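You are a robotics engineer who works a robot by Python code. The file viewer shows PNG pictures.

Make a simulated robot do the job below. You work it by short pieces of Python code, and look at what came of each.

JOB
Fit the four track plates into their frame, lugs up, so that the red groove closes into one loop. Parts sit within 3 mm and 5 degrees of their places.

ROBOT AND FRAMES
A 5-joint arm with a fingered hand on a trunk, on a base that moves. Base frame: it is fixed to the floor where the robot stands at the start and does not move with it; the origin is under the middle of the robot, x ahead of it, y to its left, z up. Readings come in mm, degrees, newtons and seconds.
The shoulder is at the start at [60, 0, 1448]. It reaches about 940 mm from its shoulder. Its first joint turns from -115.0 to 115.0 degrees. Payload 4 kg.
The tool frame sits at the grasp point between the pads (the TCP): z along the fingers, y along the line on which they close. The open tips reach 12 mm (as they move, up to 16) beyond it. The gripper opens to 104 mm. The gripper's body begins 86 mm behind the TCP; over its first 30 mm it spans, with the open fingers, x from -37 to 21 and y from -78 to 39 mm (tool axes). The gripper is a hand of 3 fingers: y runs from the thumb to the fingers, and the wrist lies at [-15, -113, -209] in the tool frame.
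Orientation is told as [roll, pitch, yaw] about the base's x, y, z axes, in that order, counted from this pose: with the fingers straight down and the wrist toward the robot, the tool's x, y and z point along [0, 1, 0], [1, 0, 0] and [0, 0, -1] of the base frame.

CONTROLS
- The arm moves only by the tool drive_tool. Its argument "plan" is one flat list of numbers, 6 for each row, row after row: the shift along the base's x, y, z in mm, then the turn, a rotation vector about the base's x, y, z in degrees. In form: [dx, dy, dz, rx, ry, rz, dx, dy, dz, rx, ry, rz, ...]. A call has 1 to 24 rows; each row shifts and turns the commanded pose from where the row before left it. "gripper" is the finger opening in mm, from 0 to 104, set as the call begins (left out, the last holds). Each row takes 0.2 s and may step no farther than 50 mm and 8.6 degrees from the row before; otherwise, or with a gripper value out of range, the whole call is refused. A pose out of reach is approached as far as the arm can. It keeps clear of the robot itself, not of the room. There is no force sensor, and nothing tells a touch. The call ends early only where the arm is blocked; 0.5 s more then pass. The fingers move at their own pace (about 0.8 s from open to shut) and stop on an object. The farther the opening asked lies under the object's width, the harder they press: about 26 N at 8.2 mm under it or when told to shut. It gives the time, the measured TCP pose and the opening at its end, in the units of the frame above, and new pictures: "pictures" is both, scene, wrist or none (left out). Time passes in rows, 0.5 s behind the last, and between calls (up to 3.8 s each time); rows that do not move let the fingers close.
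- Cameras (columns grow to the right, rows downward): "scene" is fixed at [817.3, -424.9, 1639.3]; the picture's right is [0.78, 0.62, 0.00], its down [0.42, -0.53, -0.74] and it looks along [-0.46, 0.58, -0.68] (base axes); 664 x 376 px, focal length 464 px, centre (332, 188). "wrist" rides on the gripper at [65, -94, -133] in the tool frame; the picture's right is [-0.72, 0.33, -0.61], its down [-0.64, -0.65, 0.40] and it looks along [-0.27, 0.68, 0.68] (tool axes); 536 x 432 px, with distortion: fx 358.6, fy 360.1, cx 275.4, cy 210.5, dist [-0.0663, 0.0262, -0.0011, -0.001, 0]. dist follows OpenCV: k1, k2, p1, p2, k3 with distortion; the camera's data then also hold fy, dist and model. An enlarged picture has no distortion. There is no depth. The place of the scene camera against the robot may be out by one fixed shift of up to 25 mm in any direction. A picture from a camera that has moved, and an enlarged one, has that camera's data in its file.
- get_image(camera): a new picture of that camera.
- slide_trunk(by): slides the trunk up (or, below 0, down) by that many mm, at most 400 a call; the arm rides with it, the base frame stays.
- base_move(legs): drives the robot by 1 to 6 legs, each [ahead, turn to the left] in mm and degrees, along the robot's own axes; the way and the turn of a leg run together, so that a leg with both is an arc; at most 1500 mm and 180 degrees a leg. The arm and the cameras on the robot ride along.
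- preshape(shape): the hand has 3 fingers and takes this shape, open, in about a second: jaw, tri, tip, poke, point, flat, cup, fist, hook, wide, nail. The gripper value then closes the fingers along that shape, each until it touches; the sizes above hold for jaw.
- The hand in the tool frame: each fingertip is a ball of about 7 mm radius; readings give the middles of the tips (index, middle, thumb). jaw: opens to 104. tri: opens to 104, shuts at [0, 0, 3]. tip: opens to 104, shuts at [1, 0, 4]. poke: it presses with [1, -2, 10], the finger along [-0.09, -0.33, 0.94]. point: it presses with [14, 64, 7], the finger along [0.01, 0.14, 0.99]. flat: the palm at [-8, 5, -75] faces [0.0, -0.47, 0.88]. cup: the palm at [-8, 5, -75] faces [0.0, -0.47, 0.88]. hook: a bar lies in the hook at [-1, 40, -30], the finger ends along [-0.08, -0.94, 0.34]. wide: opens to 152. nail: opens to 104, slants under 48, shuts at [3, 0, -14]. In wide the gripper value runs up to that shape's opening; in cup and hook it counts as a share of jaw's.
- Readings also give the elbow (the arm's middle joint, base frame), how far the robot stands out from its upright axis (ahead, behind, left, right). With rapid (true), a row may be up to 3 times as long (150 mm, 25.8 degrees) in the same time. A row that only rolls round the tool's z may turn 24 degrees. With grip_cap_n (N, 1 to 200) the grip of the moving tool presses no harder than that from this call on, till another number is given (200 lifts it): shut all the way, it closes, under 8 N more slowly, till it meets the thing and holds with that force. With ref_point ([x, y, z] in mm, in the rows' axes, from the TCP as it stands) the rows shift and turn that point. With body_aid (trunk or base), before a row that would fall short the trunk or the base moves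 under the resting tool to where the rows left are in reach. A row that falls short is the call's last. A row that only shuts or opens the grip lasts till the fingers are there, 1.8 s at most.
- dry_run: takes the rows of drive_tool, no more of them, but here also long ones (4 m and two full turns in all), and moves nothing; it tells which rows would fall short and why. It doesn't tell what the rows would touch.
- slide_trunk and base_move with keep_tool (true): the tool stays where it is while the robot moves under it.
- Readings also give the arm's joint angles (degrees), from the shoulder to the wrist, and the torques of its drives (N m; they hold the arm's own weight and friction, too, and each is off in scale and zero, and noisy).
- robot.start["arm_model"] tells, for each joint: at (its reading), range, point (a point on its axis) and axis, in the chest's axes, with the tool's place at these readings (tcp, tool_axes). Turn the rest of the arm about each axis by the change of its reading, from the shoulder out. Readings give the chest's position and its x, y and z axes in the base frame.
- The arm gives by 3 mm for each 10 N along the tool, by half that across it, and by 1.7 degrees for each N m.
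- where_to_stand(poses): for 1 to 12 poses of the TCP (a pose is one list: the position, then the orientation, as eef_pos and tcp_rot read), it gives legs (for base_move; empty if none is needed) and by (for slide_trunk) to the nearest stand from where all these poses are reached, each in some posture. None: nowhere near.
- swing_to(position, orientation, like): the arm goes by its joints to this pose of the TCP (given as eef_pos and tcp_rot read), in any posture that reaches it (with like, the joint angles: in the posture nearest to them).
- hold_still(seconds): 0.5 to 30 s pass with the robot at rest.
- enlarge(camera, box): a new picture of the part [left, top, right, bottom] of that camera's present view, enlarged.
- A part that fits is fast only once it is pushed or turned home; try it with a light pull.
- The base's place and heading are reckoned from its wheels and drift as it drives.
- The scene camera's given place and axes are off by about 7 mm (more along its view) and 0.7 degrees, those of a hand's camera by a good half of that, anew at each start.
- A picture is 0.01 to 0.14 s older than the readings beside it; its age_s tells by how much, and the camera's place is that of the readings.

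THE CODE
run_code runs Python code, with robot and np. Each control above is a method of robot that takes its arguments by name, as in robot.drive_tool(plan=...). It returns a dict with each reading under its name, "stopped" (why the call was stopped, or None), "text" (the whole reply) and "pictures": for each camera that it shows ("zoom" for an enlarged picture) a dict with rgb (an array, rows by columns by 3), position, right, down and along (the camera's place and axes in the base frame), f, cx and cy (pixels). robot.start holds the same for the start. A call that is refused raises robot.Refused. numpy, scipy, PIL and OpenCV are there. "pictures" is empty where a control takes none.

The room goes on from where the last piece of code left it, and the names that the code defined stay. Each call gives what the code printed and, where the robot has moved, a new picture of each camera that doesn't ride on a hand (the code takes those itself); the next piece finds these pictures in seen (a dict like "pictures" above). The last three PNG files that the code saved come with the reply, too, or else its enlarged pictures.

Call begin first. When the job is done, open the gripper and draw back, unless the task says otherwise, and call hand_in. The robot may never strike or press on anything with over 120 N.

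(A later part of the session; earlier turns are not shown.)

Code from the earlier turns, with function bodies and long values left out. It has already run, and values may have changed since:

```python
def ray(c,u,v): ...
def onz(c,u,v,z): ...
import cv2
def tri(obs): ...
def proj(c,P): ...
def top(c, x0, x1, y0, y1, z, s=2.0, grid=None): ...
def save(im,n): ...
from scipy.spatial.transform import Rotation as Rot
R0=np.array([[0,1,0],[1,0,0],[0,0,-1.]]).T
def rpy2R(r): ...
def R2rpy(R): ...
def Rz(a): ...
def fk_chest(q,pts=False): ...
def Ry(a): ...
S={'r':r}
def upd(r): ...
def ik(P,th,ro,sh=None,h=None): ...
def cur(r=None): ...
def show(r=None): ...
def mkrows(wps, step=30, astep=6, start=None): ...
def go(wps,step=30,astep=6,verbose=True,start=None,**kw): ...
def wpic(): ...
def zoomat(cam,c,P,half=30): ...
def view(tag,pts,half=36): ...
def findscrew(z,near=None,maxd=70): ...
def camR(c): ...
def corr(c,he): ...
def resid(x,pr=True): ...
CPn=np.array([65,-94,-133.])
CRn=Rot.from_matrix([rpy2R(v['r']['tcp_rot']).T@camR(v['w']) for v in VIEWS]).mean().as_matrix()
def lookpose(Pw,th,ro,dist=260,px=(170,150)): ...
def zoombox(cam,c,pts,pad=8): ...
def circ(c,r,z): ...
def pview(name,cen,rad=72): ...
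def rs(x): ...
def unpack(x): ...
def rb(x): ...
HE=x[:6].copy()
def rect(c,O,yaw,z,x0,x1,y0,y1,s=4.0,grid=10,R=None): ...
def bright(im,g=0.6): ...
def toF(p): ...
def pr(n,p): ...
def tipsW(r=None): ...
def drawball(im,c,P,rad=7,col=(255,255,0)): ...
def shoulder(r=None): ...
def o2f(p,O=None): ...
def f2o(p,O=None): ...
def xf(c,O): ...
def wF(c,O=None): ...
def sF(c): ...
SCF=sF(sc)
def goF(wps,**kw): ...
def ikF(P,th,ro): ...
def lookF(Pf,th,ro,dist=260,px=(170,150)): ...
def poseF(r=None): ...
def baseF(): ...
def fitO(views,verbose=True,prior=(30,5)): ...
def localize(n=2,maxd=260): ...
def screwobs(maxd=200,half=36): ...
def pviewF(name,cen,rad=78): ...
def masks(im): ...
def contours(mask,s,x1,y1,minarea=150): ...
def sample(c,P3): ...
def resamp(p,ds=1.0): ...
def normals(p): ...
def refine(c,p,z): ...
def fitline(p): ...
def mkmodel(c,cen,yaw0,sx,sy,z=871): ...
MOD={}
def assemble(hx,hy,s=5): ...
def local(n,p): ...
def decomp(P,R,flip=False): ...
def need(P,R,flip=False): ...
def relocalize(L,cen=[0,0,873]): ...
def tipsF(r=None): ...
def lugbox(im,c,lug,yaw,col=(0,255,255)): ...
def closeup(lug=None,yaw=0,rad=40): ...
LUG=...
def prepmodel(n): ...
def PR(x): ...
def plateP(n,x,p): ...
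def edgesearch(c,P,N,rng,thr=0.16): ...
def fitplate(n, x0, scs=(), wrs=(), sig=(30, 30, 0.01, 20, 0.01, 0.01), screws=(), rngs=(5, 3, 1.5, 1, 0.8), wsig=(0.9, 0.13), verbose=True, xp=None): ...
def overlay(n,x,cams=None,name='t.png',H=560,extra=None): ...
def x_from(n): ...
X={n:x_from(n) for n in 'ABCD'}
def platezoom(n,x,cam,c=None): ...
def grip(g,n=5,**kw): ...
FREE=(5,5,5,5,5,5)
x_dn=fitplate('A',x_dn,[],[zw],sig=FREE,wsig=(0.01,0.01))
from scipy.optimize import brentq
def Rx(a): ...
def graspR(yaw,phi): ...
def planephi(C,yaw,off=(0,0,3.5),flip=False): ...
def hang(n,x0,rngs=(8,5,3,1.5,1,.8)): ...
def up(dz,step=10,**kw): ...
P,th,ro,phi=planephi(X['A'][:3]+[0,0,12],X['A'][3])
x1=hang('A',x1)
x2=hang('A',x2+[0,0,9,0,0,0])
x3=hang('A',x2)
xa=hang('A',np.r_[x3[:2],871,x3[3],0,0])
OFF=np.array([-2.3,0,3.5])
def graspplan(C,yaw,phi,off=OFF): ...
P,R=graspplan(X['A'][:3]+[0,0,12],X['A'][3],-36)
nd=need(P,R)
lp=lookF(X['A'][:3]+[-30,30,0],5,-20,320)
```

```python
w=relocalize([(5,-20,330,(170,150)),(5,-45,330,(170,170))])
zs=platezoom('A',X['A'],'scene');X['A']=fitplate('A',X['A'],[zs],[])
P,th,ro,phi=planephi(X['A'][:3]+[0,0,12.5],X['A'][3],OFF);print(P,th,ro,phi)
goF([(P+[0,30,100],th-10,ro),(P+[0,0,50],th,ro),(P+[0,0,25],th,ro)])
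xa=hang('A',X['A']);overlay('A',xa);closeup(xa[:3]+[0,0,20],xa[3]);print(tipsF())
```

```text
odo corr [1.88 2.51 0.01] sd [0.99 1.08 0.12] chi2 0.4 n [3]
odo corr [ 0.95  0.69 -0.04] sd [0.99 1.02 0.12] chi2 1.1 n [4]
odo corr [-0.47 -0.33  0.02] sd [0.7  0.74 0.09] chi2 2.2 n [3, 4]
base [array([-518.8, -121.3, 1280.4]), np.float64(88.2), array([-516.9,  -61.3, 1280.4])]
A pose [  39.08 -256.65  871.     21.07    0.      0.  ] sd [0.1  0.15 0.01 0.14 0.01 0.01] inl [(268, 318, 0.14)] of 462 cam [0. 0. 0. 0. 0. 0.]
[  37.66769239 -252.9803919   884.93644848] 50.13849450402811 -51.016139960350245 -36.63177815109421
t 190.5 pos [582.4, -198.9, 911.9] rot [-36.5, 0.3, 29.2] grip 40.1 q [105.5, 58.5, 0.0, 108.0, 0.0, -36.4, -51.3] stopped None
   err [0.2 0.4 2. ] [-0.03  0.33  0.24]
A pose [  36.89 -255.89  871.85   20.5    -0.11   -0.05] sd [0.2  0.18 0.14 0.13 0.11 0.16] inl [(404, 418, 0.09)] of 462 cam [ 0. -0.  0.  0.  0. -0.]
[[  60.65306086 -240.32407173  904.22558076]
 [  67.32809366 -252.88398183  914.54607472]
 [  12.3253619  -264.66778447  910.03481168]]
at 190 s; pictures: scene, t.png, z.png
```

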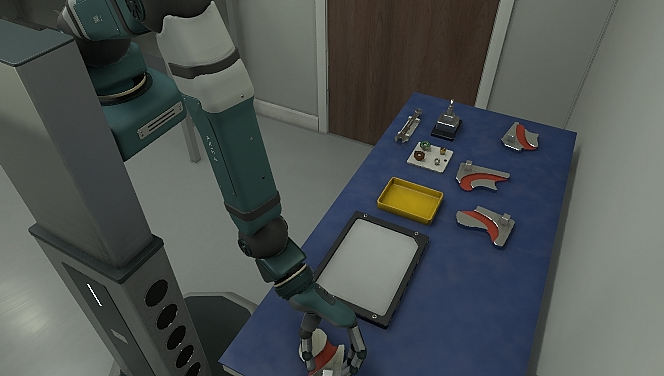

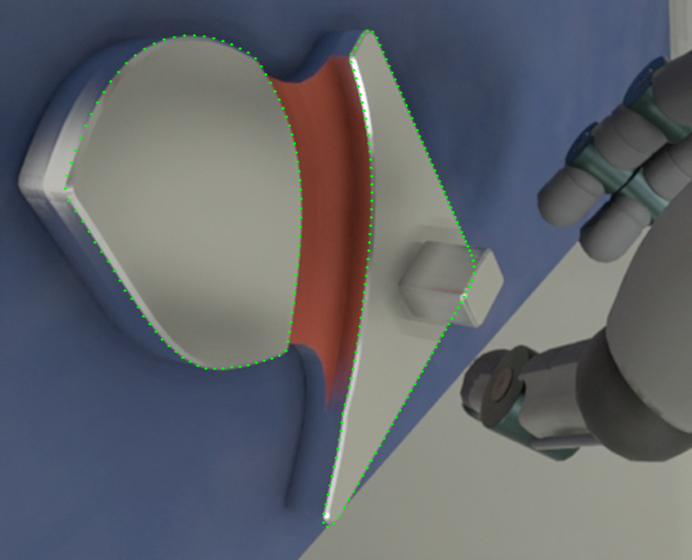

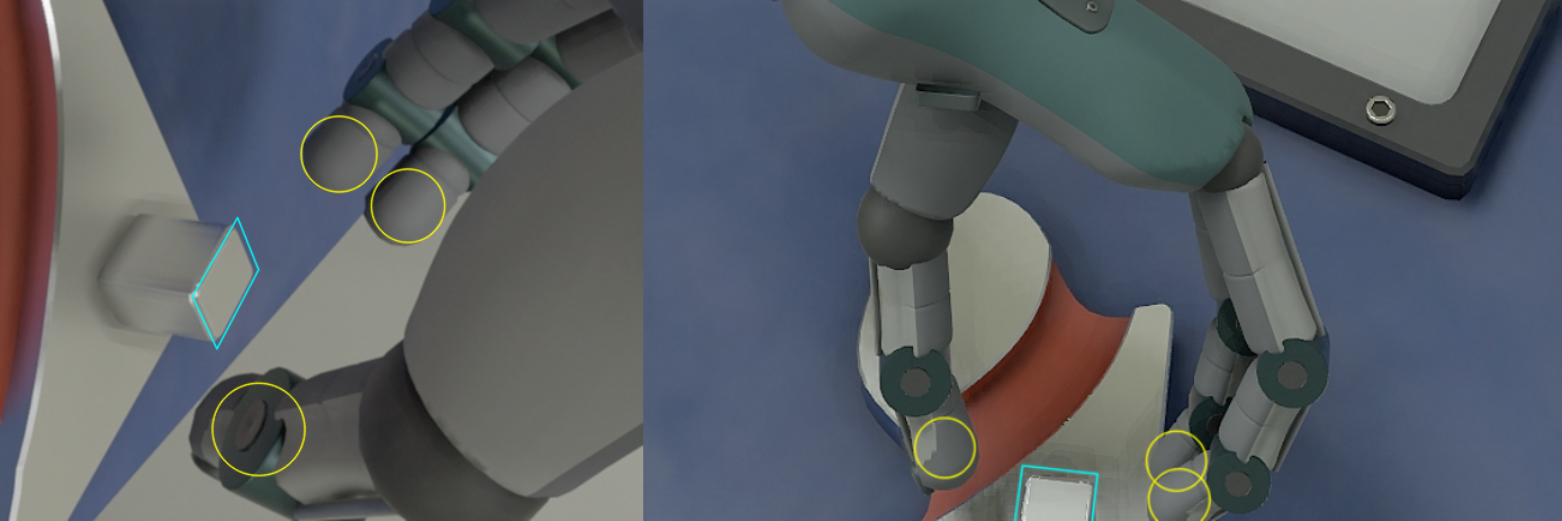

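```python
Pg=P+[-0.5,0.3,0.7]
goF([(Pg,th,ro)],step=6);xa=hang('A',X['A']);print(tipsF())
grip(22,4);x1=hang('A',xa);grip(0,6);x1=hang('A',x1)
up(8,4);x2=hang('A',x1+[0,0,7,0,0,0]);print(S['r']['grip_width'],S['r']['fingertips'])
up(10,4);x2=hang('A',x2+[0,0,9,0,0,0]);overlay('A',x2)
upd(robot.hold_still(seconds=3));x3=hang('A',x2)
closeup(rad=25);
```

```text
t 191.8 pos [582.1, -199.8, 884.9] rot [-36.7, 0.0, 28.9] grip 40.0 q [105.6, 62.9, 0.0, 105.7, 0.0, -38.6, -51.1] stopped None
   err [ 0.4 -0.7 -0.7] [-0.06 -0.03 -0.08]
A pose [  39.75 -257.09  872.55   20.32    0.     -0.17] sd [0.26 0.27 0.14 0.22 0.12 0.18] inl [(295, 336, 0.11)] of 462 cam [-0. -0. -0.  0. -0.  0.]
[[  60.34276893 -241.30406395  877.34916627]
 [  66.88852282 -253.88439675  887.72742877]
 [  11.85363581 -265.38700231  882.89407825]]
grip 23.6 [[6.3, 19.6, 3.7], [-10.9, 13.8, 3.1], [0.5, -15.2, 2.3]] None
A pose [  37.01 -256.64  872.1    20.1    -0.08   -0.3 ] sd [0.24 0.25 0.12 0.21 0.11 0.17] inl [(317, 355, 0.1)] of 462 cam [ 0. -0.  0.  0.  0. -0.]
grip 17.1 [[5.1, 18.6, 3.9], [-11.2, 12.2, 3.5], [0.7, -13.7, 2.0]] None
A pose [  39.08 -255.94  871.25   19.79   -0.65    1.25] sd [0.26 0.26 0.13 0.22 0.11 0.17] inl [(307, 345, 0.11)] of 462 cam [ 0.  0. -0. -0.  0.  0.]
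t 196.7 pos [581.8, -198.7, 894.7] rot [-36.7, 0.0, 28.9] grip 16.2 q [105.5, 61.6, 0.0, 106.5, 0.0, -38.4, -51.0] stopped None
   err [ 0.7 -1.   1.1] [-0.11  0.24 -0.15]
A pose [  38.9  -255.26  877.64   21.77   -5.88    1.28] sd [0.28 0.31 0.18 0.26 0.2  0.22] inl [(282, 323, 0.09)] of 462 cam [ 0.  0.  0. -0.  0.  0.]
16.2 [[5.7, 19.0, 4.1], [-11.3, 10.7, 3.0], [2.1, -13.8, 1.9]]
t 197.8 pos [581.7, -200.7, 902.8] rot [-36.7, 0.1, 28.9] grip 13.8 q [105.6, 60.1, 0.0, 107.4, 0.0, -37.7, -51.0] stopped None
   err [-0.1 -2.  -1.9] [-0.09  0.22 -0.11]
A pose [  40.86 -255.17  886.22   25.58  -11.11   -0.16] sd [0.21 0.23 0.19 0.23 0.21 0.2 ] inl [(341, 363, 0.07)] of 462 cam [-0.  0. -0. -0. -0.  0.]
A pose [  40.98 -256.12  885.91   34.02  -13.16    0.16] sd [0.2  0.21 0.18 0.17 0.16 0.22] inl [(345, 363, 0.07)] of 462 cam [ 0. -0. -0. -0.  0.  0.]
at 201 s; pictures: scene, t.png, z.png
```

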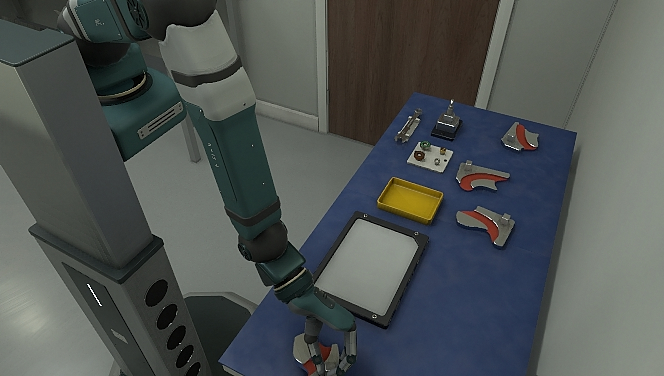

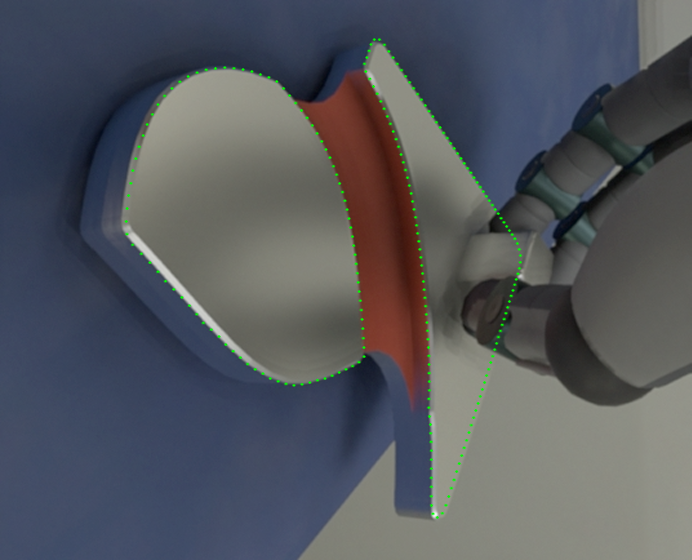

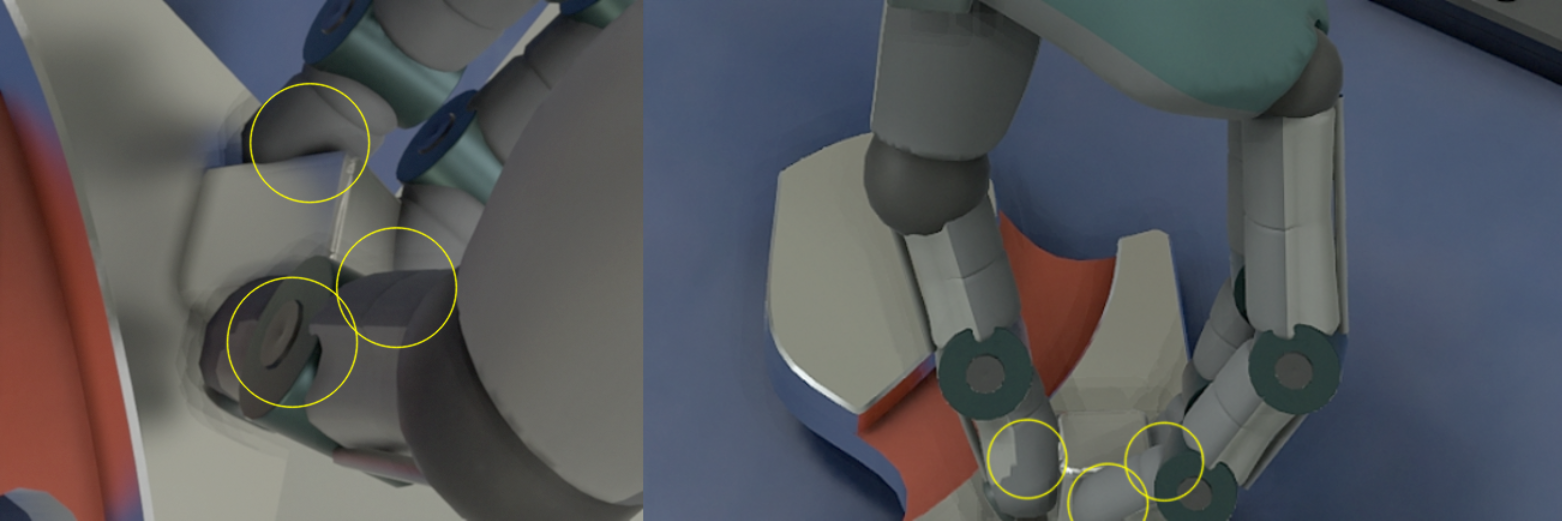

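```python
goF([(Pg+[0,0,2],th,ro)],step=4)
grip(24,4);grip(44,4)
up(40,10)
xa=hang('A',np.r_[x3[:2],871,x3[3],0,0],rngs=(8,8,5,3,1.5,1,.8))
goF([(P+[0,60,130],25,-30)])
zs=platezoom('A',xa,'scene');zw=platezoom('A',xa,'wrist');X['A']=fitplate('A',np.r_[xa[:2],871,xa[3],0,0],[zs],[zw]);overlay('A',X['A'])
print(plateP('A',X['A'],MOD['A']['p']).min(0))
```

```text
t 202.1 pos [580.0, -197.2, 887.8] rot [-36.4, -0.1, 28.9] grip 6.7 q [105.3, 62.3, 0.0, 106.1, 0.0, -38.5, -50.7] stopped None
   err [-1.7  1.9  0.2] [ 0.25  0.02 -0.09]
grip 23.4 [[6.2, 18.3, 4.4], [-10.3, 18.8, 3.6], [-0.1, -20.2, 3.3]] None
grip 42.6 [[6.1, 28.8, 4.1], [-11.4, 29.2, 4.3], [0.1, -30.2, 2.6]] None
t 206.3 pos [580.6, -197.8, 928.3] rot [-36.9, -0.2, 29.1] grip 42.6 q [105.4, 56.1, 0.0, 109.9, 0.0, -36.5, -51.1] stopped None
   err [-1.2  0.5  1.4] [-0.01  0.04 -0.02]
A pose [  40.44 -250.97  869.68   34.54   -9.49   -1.25] sd [1.71 4.19 2.44 2.5  2.58 1.64] inl [(34, 98, 1.0)] of 462 cam [ 0.  0.  0. -0.  0.  0.]
t 208.5 pos [574.5, -143.0, 1013.0] rot [-12.9, 14.2, 19.3] grip 42.7 q [101.3, 43.1, 0.0, 99.7, 0.0, 11.7, -30.2] stopped None
   err [ 0.5 -3.1 -1.9] [-0.11 -0.52 -0.01]
A pose [  41.23 -218.57  871.     57.45   -0.     -0.  ] sd [0.55 0.46 0.01 0.43 0.01 0.01] inl [(18, 33, 0.3), (10, 24, 0.51)] of 462 cam [ 0.19  0.16  0.   -0.01  0.02 -0.02]
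[ -56.57385978 -278.1747642   870.99990161]
at 209 s; pictures: scene, t.png
```

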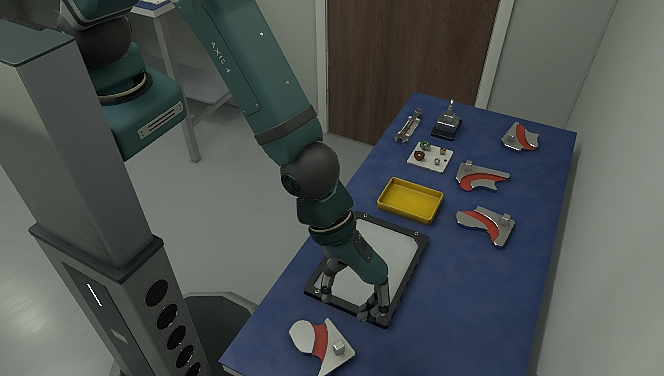

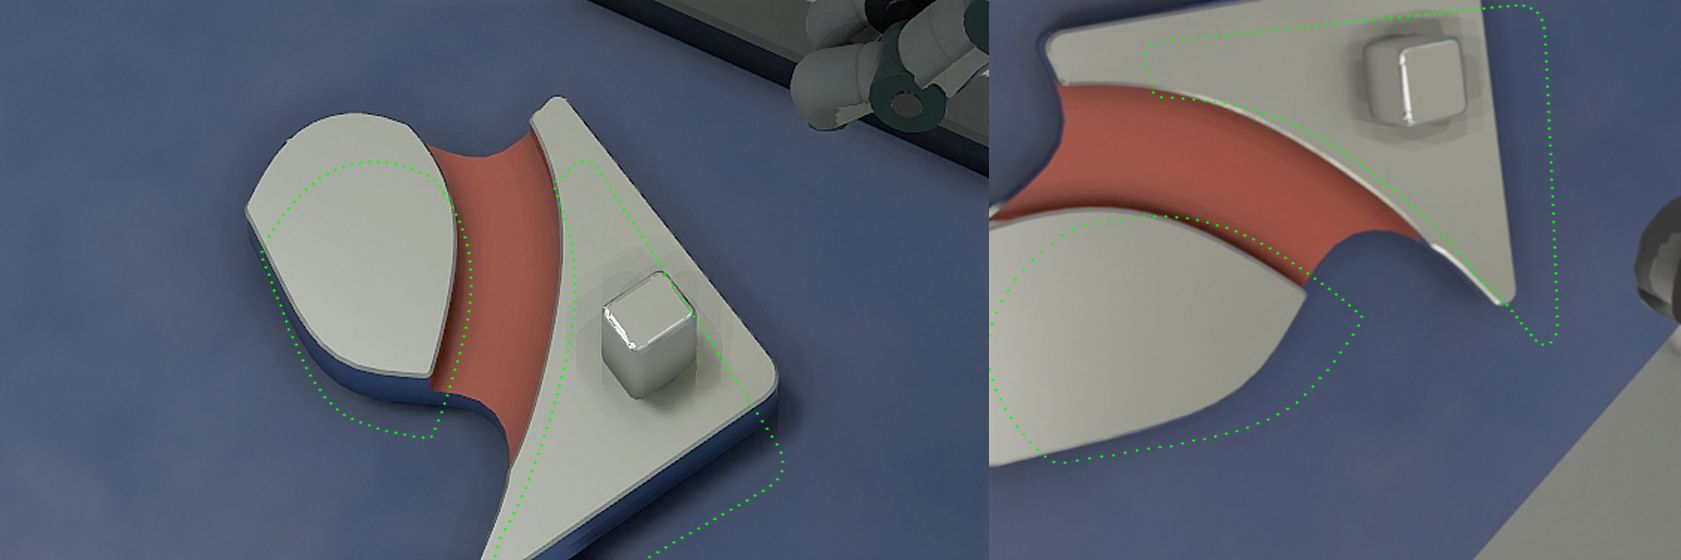

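```python
def coarse(n,c,cen,z=871,R_=110,yaws=range(-180,180,3)):
    im=rect(c,cen,0,z,-R_,R_,-R_,R_,1,0);red,grey,nb=masks(im)
    F=np.dstack([red,grey]).astype(np.float32);F=np.pad(F,((110,110),(110,110),(0,0)));best=None
    for yw in yaws:
        T=np.zeros((221,221,2),np.float32);o=np.zeros((221,221),np.uint8);g=o.copy()
        def px(p): q=(p-LUG[n][:2])@Rz(yw)[:2,:2].T;return np.c_[110-q[:,1],110-q[:,0]].round().astype(np.int32)
        cv2.fillPoly(o,[px(MOD[n]['out'])],1);cv2.fillPoly(g,[px(p) for p in MOD[n]['cs']],1)
        ring=cv2.dilate(o,np.ones((9,9),np.uint8))-o
        T[...,0]=2.0*(o&~g&1)-g-ring;T[...,1]=1.0*g-(o&~g&1)-ring
        sc_=cv2.matchTemplate(F,T,cv2.TM_CCORR);i,j=np.unravel_index(sc_.argmax(),sc_.shape)
        if best is None or sc_[i,j]>best[0]: best=(sc_[i,j],np.array([cen[0]+R_-i,cen[1]+R_-j,z,yw,0,0.]))
    return best[1]
def findplate(n,cen):
    zs=sF(zoombox('scene',SCF,circ(cen,120,871),2));x0=coarse(n,zs,cen);print('coarse',x0)
    zs=platezoom(n,x0,'scene');return fitplate(n,x0,[zs],[])
xa=findplate('A',[10,-200]);zs=platezoom('A',xa,'scene');zw=platezoom('A',xa,'wrist');X['A']=fitplate('A',xa,[zs],[zw]);overlay('A',X['A'])
cw=S['fitx'][6:]
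lg=X['A'][:3]+[0,0,20]
z1=sF(zoombox('scene',SCF,circ(lg,25,881),2));z2=corr(wF(zoombox('wrist',wF(wpic()),circ(lg,25,881))),cw)
save(np.hstack([bright(rect(c,lg,X['A'][3],891.3,-16,16,-16,16,18,2),.8) for c in (z1,z2)]),'z.png')
```

```text
coarse [  33. -202.  871.   63.    0.    0.]
A pose [  32.42 -203.24  871.     62.4    -0.      0.  ] sd [0.06 0.09 0.01 0.1  0.01 0.01] inl [(336, 442, 0.15)] of 462 cam [0. 0. 0. 0. 0. 0.]
A pose [  32.46 -203.26  871.     62.35   -0.      0.  ] sd [0.06 0.08 0.01 0.08 0.01 0.01] inl [(345, 442, 0.14), (445, 462, 0.09)] of 462 cam [-0.18  1.29 -0.29 -0.07 -0.03 -0.05]
at 209 s; pictures: t.png, z.png
```

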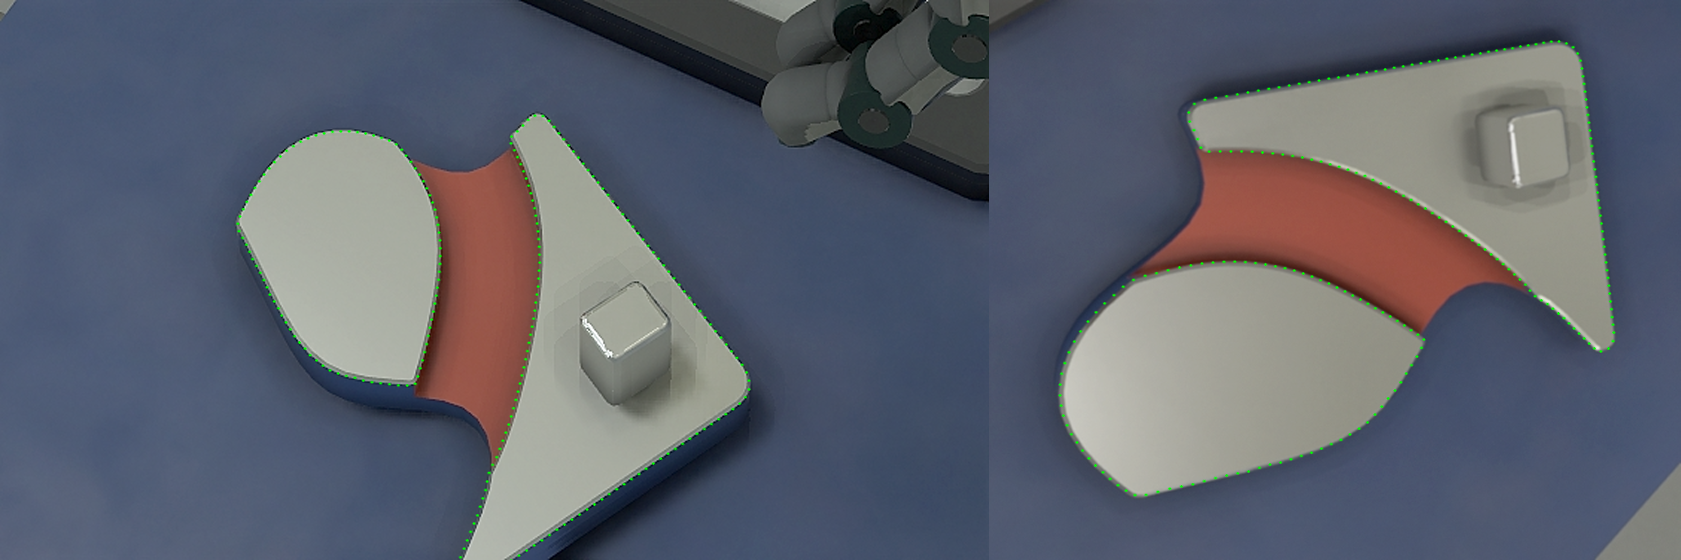

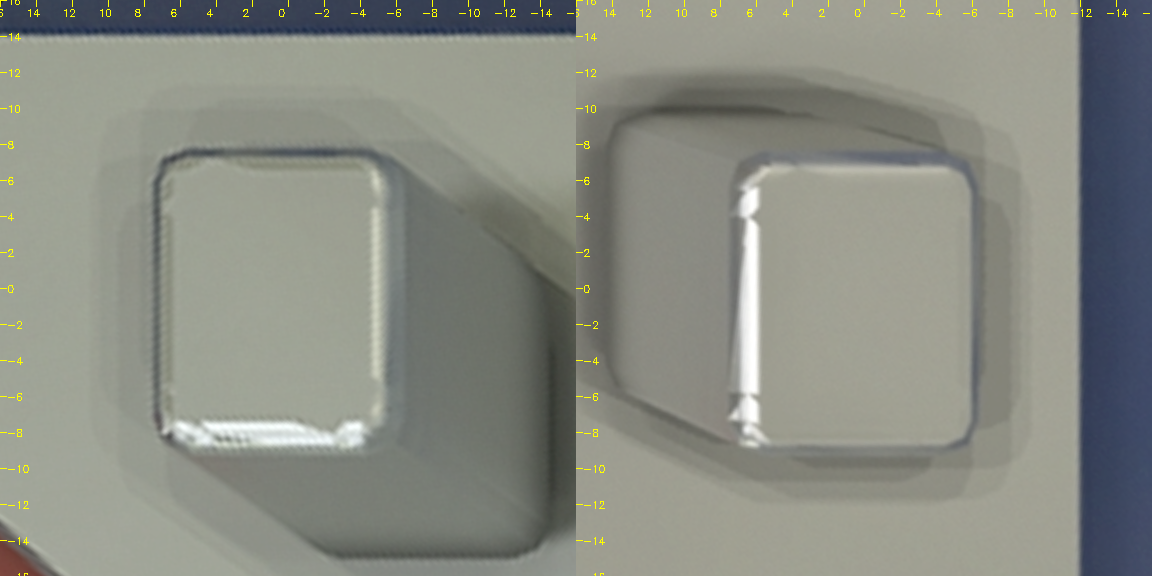

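```python
d=np.array([-0.8,0.4,0]);X['A'][:3]+=Rz(X['A'][3])@d;LUG['A']=LUG['A']+d
upd(robot.preshape(shape='tri'));grip(36,5)
OFF=np.array([-0.2,0,3.7])
P,th,ro,phi=planephi(X['A'][:3]+[0,0,13],X['A'][3]-90,OFF);print(P,th,ro,phi)
goF([(P+[0,0,100],th,ro),(P+[0,0,50],th,ro),(P+[0,0,25],th,ro)])
def relgrasp(n,x):
    # lug foot in the tool frame from the wrist picture alone (mount = nominal + HE)
    zw=platezoom(n,x,'wrist');xx=fitplate(n,x,[],[zw],sig=FREE,wsig=(0.01,0.01),rngs=(8,5,3,1.5,1,.8))
    Rc=camR(zw);m=corr(dict(position=CPn,right=CRn[:,0],down=CRn[:,1],along=CRn[:,2]),HE);Rm=camR(m)
    Rt=Rc@Rm.T;Pt=zw['position']-Rt@m['position']
    return xx,Pt,Rt
xa,Pt,Rt=relgrasp('A',X['A']);print('true tcp - lug',Rz(-(xa[3]-90))@(Pt-xa[:3]),' planned',Rz(-(xa[3]-90))@(P+[0,0,25]-X['A'][:3]),R2rpy(Rt))
closeup(xa[:3]+[0,0,20],xa[3]);
```

```text
grip 34.1 [[8.9, 24.9, 5.2], [-9.2, 25.3, 4.1], [0.3, -24.5, 3.1]] None
[  31.57545213 -204.07737782  887.69057544] 37.77149827417128 13.515156731733287 8.229934843165712
t 214.8 pos [571.1, -151.1, 914.6] rot [8.3, -0.4, -19.8] grip 34.1 q [105.0, 55.1, 0.0, 106.8, 0.0, -20.2, 13.7] stopped None
   err [1.6 0.6 1.9] [-0.07 -0.4  -0.03]
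A pose [  31.84 -201.54  870.48   62.49   -2.36   -0.79] sd [0.14 0.16 0.46 0.13 0.72 0.36] inl [(251, 281, 0.1)] of 462 cam [ 0.  0.  0. -0.  0. -0.]
true tcp - lug [-0.17978898 -1.14291673 42.85528746]  planned [-0.00080721 -0.33169903 41.69052504] [  8.44770624  -0.3909235  -27.86629536]
at 215 s; pictures: scene, z.png
```

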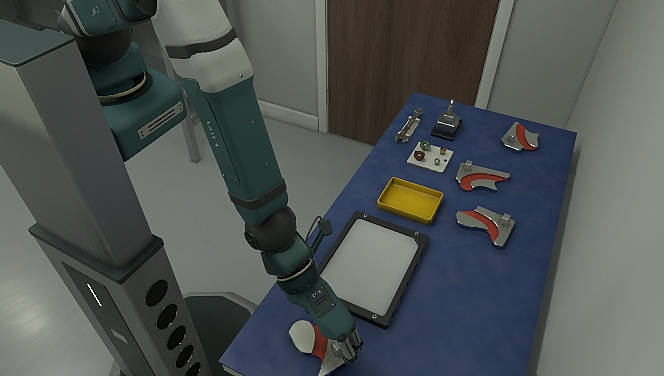

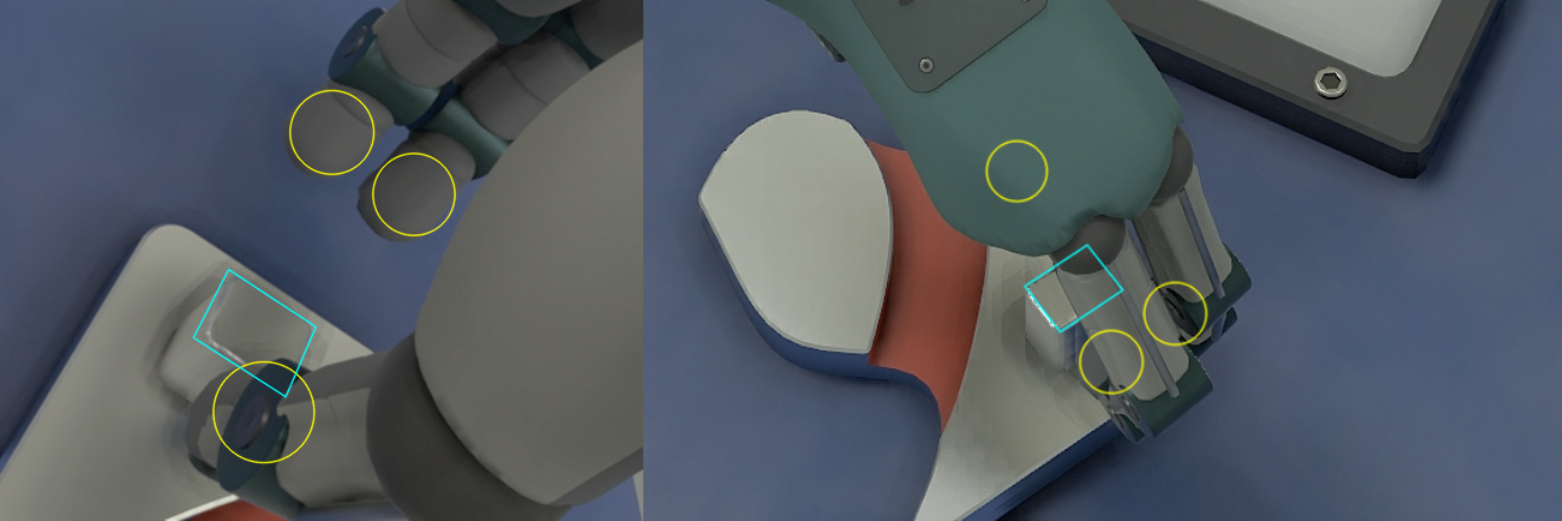

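```python
def rel(d,dth=0,dro=0,step=8,verbose=False,**kw):
    P,th,ro=cur();R=ik(P,th,ro)[0];do=Rz(-S['O'][0])@np.array(d,float)
    return go([(P+do,th+dth,ro+dro)],step=step,start=(P,R,th,ro),verbose=verbose,**kw)
rel(Rz(xa[3]-90)@[0.1,0.6,0]+[0,0,-25.8]);show()
def both(n,x,rngs=(6,4,2,1.5,1,.8),sig=FREE):
    zs=platezoom(n,x,'scene');zw=platezoom(n,x,'wrist');return fitplate(n,x,[zs],[zw],sig=sig,rngs=rngs)
xa=both('A',X['A']);print(tipsF(),poseF()[0])
grip(20,4);x1=both('A',xa);grip(0,6);x1=both('A',x1)
rel([0,0,8],step=4);x2=both('A',x1+[0,0,7,0,0,0]);print(S['r']['grip_width'],S['r']['fingertips'])
rel([0,0,8],step=4);x2=both('A',x2+[0,0,8,0,0,0]);overlay('A',x2)
closeup(rad=25);print(S['r']['joint torques'])
upd(robot.hold_still(seconds=2));x3=both('A',x2)
rel([0,0,-15.5],step=5);x4=both('A',np.r_[x3[:2],872,x3[3],0,0]);grip(20,4);grip(36,3);x4=both('A',x4)
```

```text
t 216.0 pos [570.0, -151.2, 889.0] rot [8.3, -0.4, -19.8] grip 34.1 q [105.0, 59.0, 0.0, 104.9, 0.0, -22.1, 13.7] stopped None
A pose [  32.   -203.97  871.94   62.6    -0.37    0.22] sd [0.23 0.38 0.8  0.12 0.35 0.19] inl [(243, 265, 0.12), (223, 251, 0.1)] of 462 cam [ 0.88  1.08 -0.57 -0.04 -0.02 -0.07]
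[[  58.66214066 -206.73365895  885.31316355]
 [  50.6293709  -222.92438248  883.79162433]
 [  10.8201087  -191.58016886  885.80480974]] [  32.14924044 -203.61382575  889.        ]
grip 22.0 [[8.9, 17.9, 3.5], [-9.0, 18.7, 3.8], [0.3, -17.2, 3.0]] None
A pose [  32.02 -204.    871.95   62.6    -0.47    0.22] sd [0.23 0.37 0.81 0.11 0.36 0.19] inl [(240, 268, 0.12), (224, 267, 0.11)] of 462 cam [ 1.    0.98 -0.37 -0.05 -0.01 -0.07]
grip 7.2 [[8.2, 9.9, 3.7], [-7.8, 10.2, 3.3], [0.5, -12.3, 2.3]] None
A pose [  31.86 -203.99  869.49   58.93   -1.83    0.24] sd [0.23 0.38 0.86 0.12 0.47 0.25] inl [(205, 247, 0.1), (219, 260, 0.11)] of 462 cam [ 1.68  1.56  0.32 -0.07  0.05 -0.07]
A pose [  31.88 -203.74  878.59   51.35    0.47   -3.55] sd [0.22 0.38 0.85 0.11 0.34 0.23] inl [(230, 245, 0.12), (228, 278, 0.13)] of 462 cam [ 0.41  0.07  0.87  0.08 -0.05 -0.07]
7.1 [[8.1, 9.3, 3.0], [-8.9, 9.1, 2.6], [2.0, -12.5, 3.6]]
A pose [  32.95 -204.11  887.58   50.76    0.97   -3.44] sd [0.23 0.39 0.88 0.11 0.33 0.24] inl [(221, 242, 0.11), (217, 278, 0.14)] of 462 cam [ 0.58  0.61  0.61  0.03 -0.03 -0.05]
[-0.2, -20.42, 0.35, -4.88, 0.0, -0.99, 0.02]
A pose [  32.92 -204.27  887.53   51.4     1.28   -3.55] sd [0.23 0.39 0.86 0.11 0.33 0.23] inl [(225, 246, 0.11), (218, 277, 0.14)] of 462 cam [ 0.65  0.54  0.61  0.03 -0.02 -0.06]
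A pose [  33.1  -207.86  871.17   43.75   -0.37   -0.07] sd [0.22 0.39 0.86 0.12 0.29 0.36] inl [(199, 236, 0.13), (276, 305, 0.08)] of 462 cam [ 0.56  0.8  -0.09  0.01 -0.02 -0.06]
grip 19.7 [[9.0, 17.0, 4.1], [-9.4, 16.7, 3.6], [0.1, -17.7, 2.9]] None
grip 35.0 [[9.4, 24.6, 4.2], [-8.9, 25.1, 3.6], [-0.1, -26.0, 3.5]] None
A pose [  32.24 -208.    870.41   42.54   -0.97    0.39] sd [0.23 0.39 0.85 0.12 0.36 0.32] inl [(202, 241, 0.12), (207, 221, 0.1)] of 462 cam [ 0.82  1.22  0.18 -0.03 -0.01 -0.05]
at 227 s; pictures: scene, t.png, z.png
```

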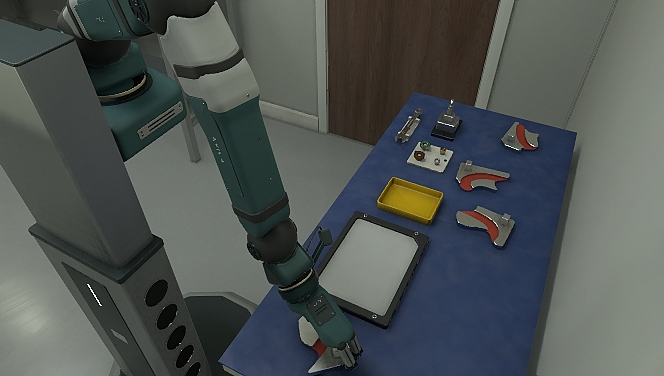

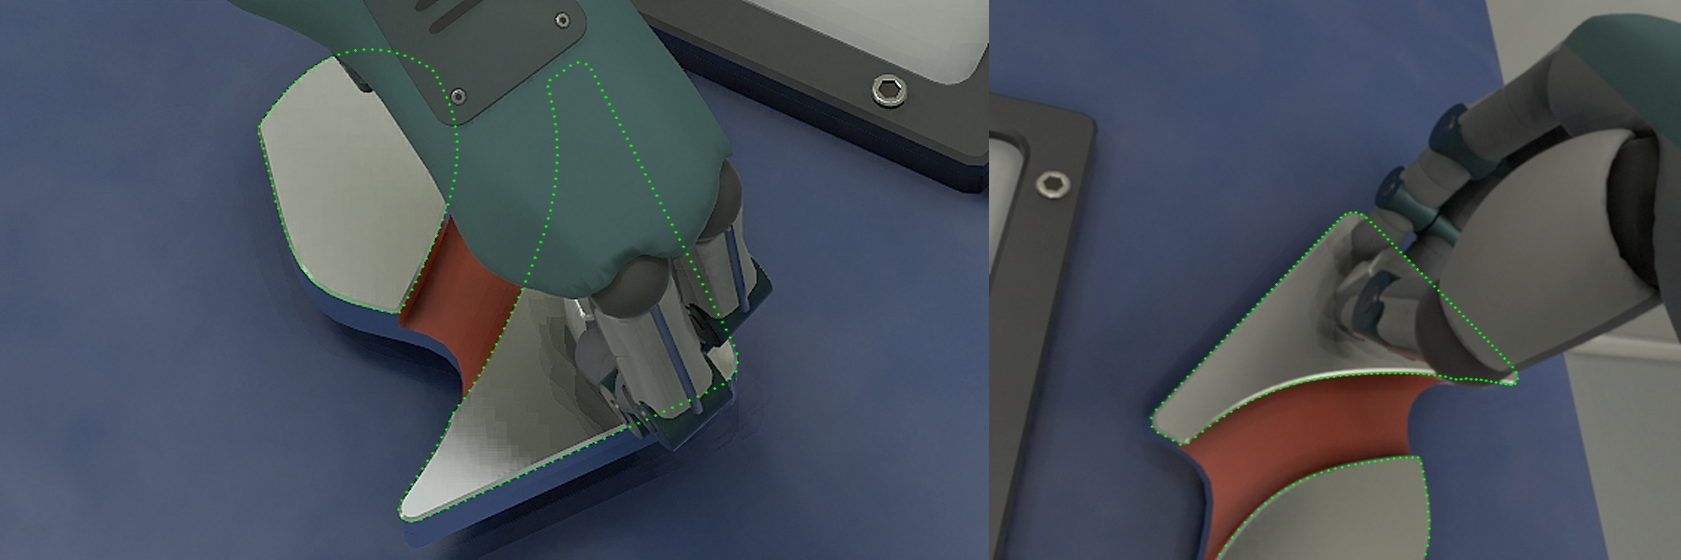

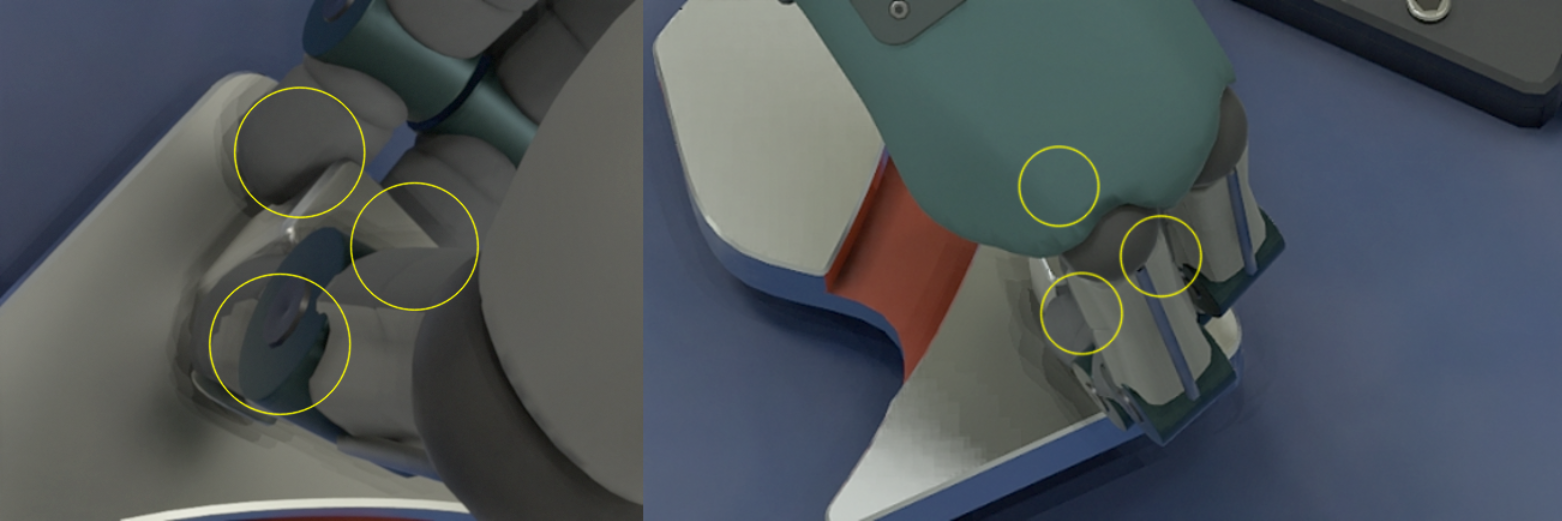

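```python
rel([0,0,40],step=10)
goF([([-20,-120,1010],30,0)])
X['A']=findplate('A',[10,-190])
def stand(P,R,flip=False,tol=4):
    for k in range(3):
        nd=need(P,R,flip)
        if abs(nd['drive'])<tol: break
        b,h,sh=baseF();y2=b[1]+nd['drive']*np.sin(np.radians(h));assert -640<y2<950,(nd,b)
        r=upd(robot.base_move(legs=[[float(nd['drive']),0]]))
        if r['stopped']: print(r['text']);break
    print(need(P,R,flip),[np.round(v,1) for v in baseF()])
DG=38.7
OFFD=np.array([-0.2,2.5,3.7])
P,R=graspplan(X['A'][:3]+[0,0,13],X['A'][3]-DG,0,OFFD);stand(P,R)
w=relocalize([(5,-20,330,(170,150))])
P,th,ro,phi=planephi(X['A'][:3]+[0,0,13],X['A'][3]-DG,OFFD);print(P,th,ro,phi)
goF([(P+[0,0,100],th,ro),(P+[0,0,50],th,ro),(P+[0,0,25],th,ro)],gripper=38)
def handerr(n,x,Pwant):
    # hand position error against the plate, from the wrist picture; plate taken as level at its known height
    zw=platezoom(n,x,'wrist');xx=fitplate(n,x,[],[zw],sig=(10,10,5,5,.15,.15),wsig=(0.01,0.01),rngs=(6,4,2,1.5,1,.8))
    m=corr(dict(position=CPn,right=CRn[:,0],down=CRn[:,1],along=CRn[:,2]),HE)
    Rt=camR(zw)@camR(m).T;Pt=zw['position']-Rt@m['position']
    e=(Pt-xx[:3])-(Pwant-x[:3]);print('hand error',e.round(2),'plate yaw diff',round(xx[3]-x[3],2));return e,xx
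e,xa=handerr('A',X['A'],P+[0,0,25]);closeup(xa[:3]+[0,0,20],xa[3]);
```

```text
t 230.7 pos [507.9, -73.4, 1009.4] rot [0.0, 7.1, -0.2] grip 35.3 q [96.4, 35.5, 0.0, 119.1, 0.0, -4.4, 0.0] stopped None
   err [ 1.   2.1 -0.6] [0.   0.1  0.36]
coarse [  33. -208.  871.   42.    0.    0.]
A pose [  32.38 -207.95  871.     42.53    0.      0.  ] sd [0.06 0.12 0.01 0.11 0.01 0.01] inl [(357, 462, 0.26)] of 462 cam [0. 0. 0. 0. 0. 0.]
{'drive': np.float64(-3.8), 'rad': 442, 'th': np.float64(37.0), 'ro': np.float64(-0.0), 'az': np.float64(3.83), 'q1': np.float64(84.4)} [array([-524.8, -316.1, 1281.3]), np.float64(88.2), array([-522.9, -256.2, 1281.3])]
odo corr [-0.2  -2.87  0.01] sd [0.98 1.01 0.12] chi2 1.2 n [4]
odo corr [-0. -0. -0.] sd [0.98 1.01 0.12] chi2 1.2 n [4]
base [array([-525. , -318.9, 1280.5]), np.float64(88.2), array([-523.1, -259. , 1280.5])]
[  29.87635537 -207.90881083  887.6996906 ] 36.99535541012562 -0.1267274313402121 -0.07625820010753108
t 238.7 pos [568.1, -154.3, 912.8] rot [-0.4, 0.4, 11.7] grip 37.9 q [84.7, 54.0, 0.0, 108.0, 0.0, -18.8, -0.4] stopped None
   err [ 0.  -1.4  0.1] [-0.4   0.33  0.  ]
A pose [  33.19 -207.5   871.39   42.35   -0.04   -0.05] sd [0.11 0.11 0.19 0.08 0.12 0.12] inl [(383, 419, 0.07)] of 462 cam [-0.  0.  0. -0. -0.  0.]
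hand error [-1.05 -2.55  0.82] plate yaw diff -0.18
at 239 s; pictures: scene, z.png
```

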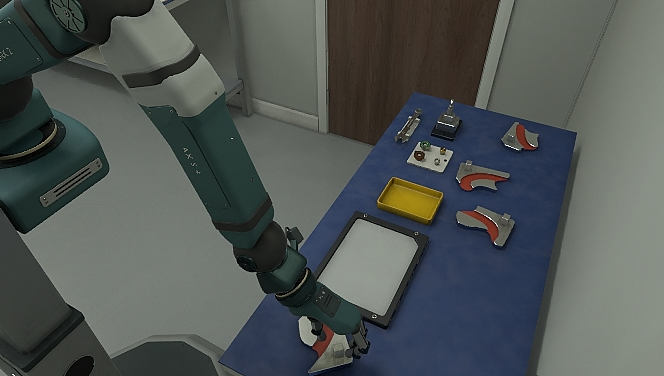

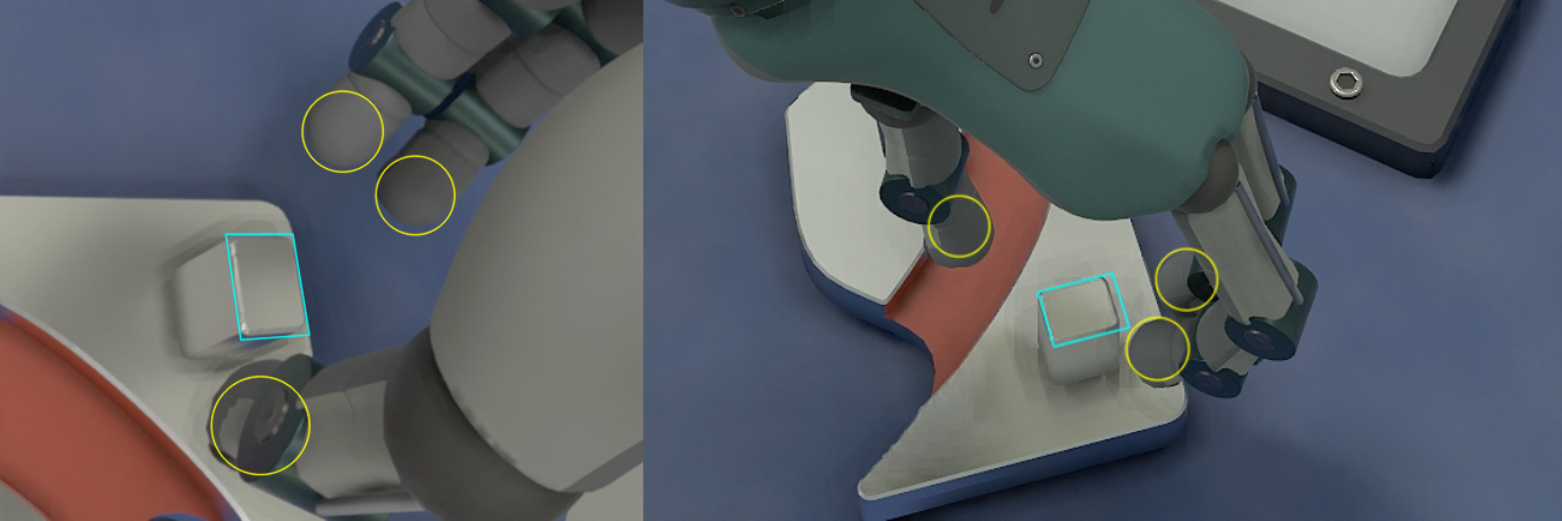

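```python
rel(-e+[0,0,-25]);e,xa=handerr('A',X['A'],P)
if np.linalg.norm(e)>0.6: rel(-e);e,xa=handerr('A',X['A'],P)
xa=both('A',X['A'])
grip(27,3,grip_cap_n=15);x1=both('A',xa);grip(0,6,grip_cap_n=15);x1=both('A',x1)
rel([0,0,8],step=4);x2=both('A',x1+[0,0,7,0,0,0]);print(S['r']['grip_width'],S['r']['fingertips'])
rel([0,0,8],step=4);x2=both('A',x2+[0,0,8,0,0,0]);overlay('A',x2)
closeup(rad=25)
upd(robot.hold_still(seconds=3));x3=both('A',x2)
rel([0,0,-15.5],step=5);x4=both('A',np.r_[x3[:2],872,x3[3],0,0]);grip(26,4);grip(38,3);x4=both('A',x4)
```

```text
A pose [  33.55 -206.98  871.61   42.18   -0.05   -0.  ] sd [0.12 0.14 0.21 0.11 0.12 0.14] inl [(292, 326, 0.07)] of 462 cam [-0.  0.  0.  0. -0.  0.]
hand error [-0.65  0.92  0.16] plate yaw diff -0.35
A pose [  33.2  -207.56  870.38   42.32   -0.07   -0.02] sd [0.12 0.14 0.21 0.11 0.12 0.14] inl [(298, 334, 0.08)] of 462 cam [ 0. -0. -0.  0. -0.  0.]
hand error [-0.07 -0.01 -0.07] plate yaw diff -0.2
A pose [  32.03 -207.9   870.23   42.37   -0.27   -0.08] sd [0.23 0.37 0.82 0.11 0.21 0.25] inl [(211, 229, 0.09), (297, 333, 0.09)] of 462 cam [-0.23  0.96 -0.54 -0.02 -0.03 -0.06]
grip 25.4 [[9.3, 20.1, 4.6], [-9.2, 21.0, 4.0], [0.8, -21.9, 3.2]] None
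A pose [  34.01 -207.5   870.42   43.17   -0.3    -0.12] sd [0.23 0.37 0.85 0.1  0.2  0.26] inl [(198, 212, 0.07), (312, 335, 0.08)] of 462 cam [ 0.02  1.06 -0.48 -0.02 -0.03 -0.07]
grip 8.2 [[8.8, 10.8, 4.2], [-7.8, 12.3, 4.5], [0.1, -11.6, 2.8]] None
A pose [  34.21 -207.58  870.54   43.44   -0.26   -0.14] sd [0.24 0.37 0.86 0.1  0.2  0.24] inl [(209, 213, 0.07), (348, 372, 0.06)] of 462 cam [ 0.15  0.93 -0.52 -0.01 -0.02 -0.07]
A pose [  36.04 -209.29  879.58   47.     -3.36   -3.75] sd [0.23 0.37 0.86 0.1  0.21 0.23] inl [(223, 229, 0.08), (355, 370, 0.09)] of 462 cam [ 0.05  0.69 -0.47  0.01 -0.03 -0.1 ]
7.3 [[8.8, 10.8, 4.2], [-8.9, 10.8, 3.5], [0.1, -11.6, 2.8]]
A pose [  34.77 -208.16  887.08   51.58   -3.05   -2.22] sd [0.23 0.37 0.87 0.1  0.23 0.25] inl [(227, 250, 0.07), (325, 340, 0.08)] of 462 cam [ 0.61  1.08  0.22  0.05  0.   -0.1 ]
A pose [  35.48 -211.26  888.03   59.11    3.96   -1.59] sd [0.28 0.52 0.95 0.35 0.68 0.4 ] inl [(18, 36, 0.38), (53, 75, 0.19)] of 462 cam [-0.13 -0.11 -0.05  0.01 -0.   -0.  ]
A pose [  34.6  -213.44  871.86   72.94    0.4     0.15] sd [0.21 0.35 0.81 0.11 0.32 0.23] inl [(272, 283, 0.15), (306, 312, 0.09)] of 462 cam [ 0.73  0.9  -0.43  0.01 -0.03 -0.05]
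grip 26.8 [[8.9, 19.7, 4.1], [-9.4, 19.7, 4.1], [-0.7, -20.7, 2.1]] None
grip 37.5 [[9.4, 26.5, 4.4], [-7.4, 25.9, 3.8], [0.9, -27.2, 3.1]] None
A pose [  34.4  -213.05  871.34   73.52   -0.15    0.38] sd [0.22 0.36 0.78 0.12 0.31 0.23] inl [(269, 282, 0.11), (187, 212, 0.07)] of 462 cam [ 0.86  0.97  0.69  0.01 -0.01 -0.05]
at 253 s; pictures: scene, t.png, z.png
```

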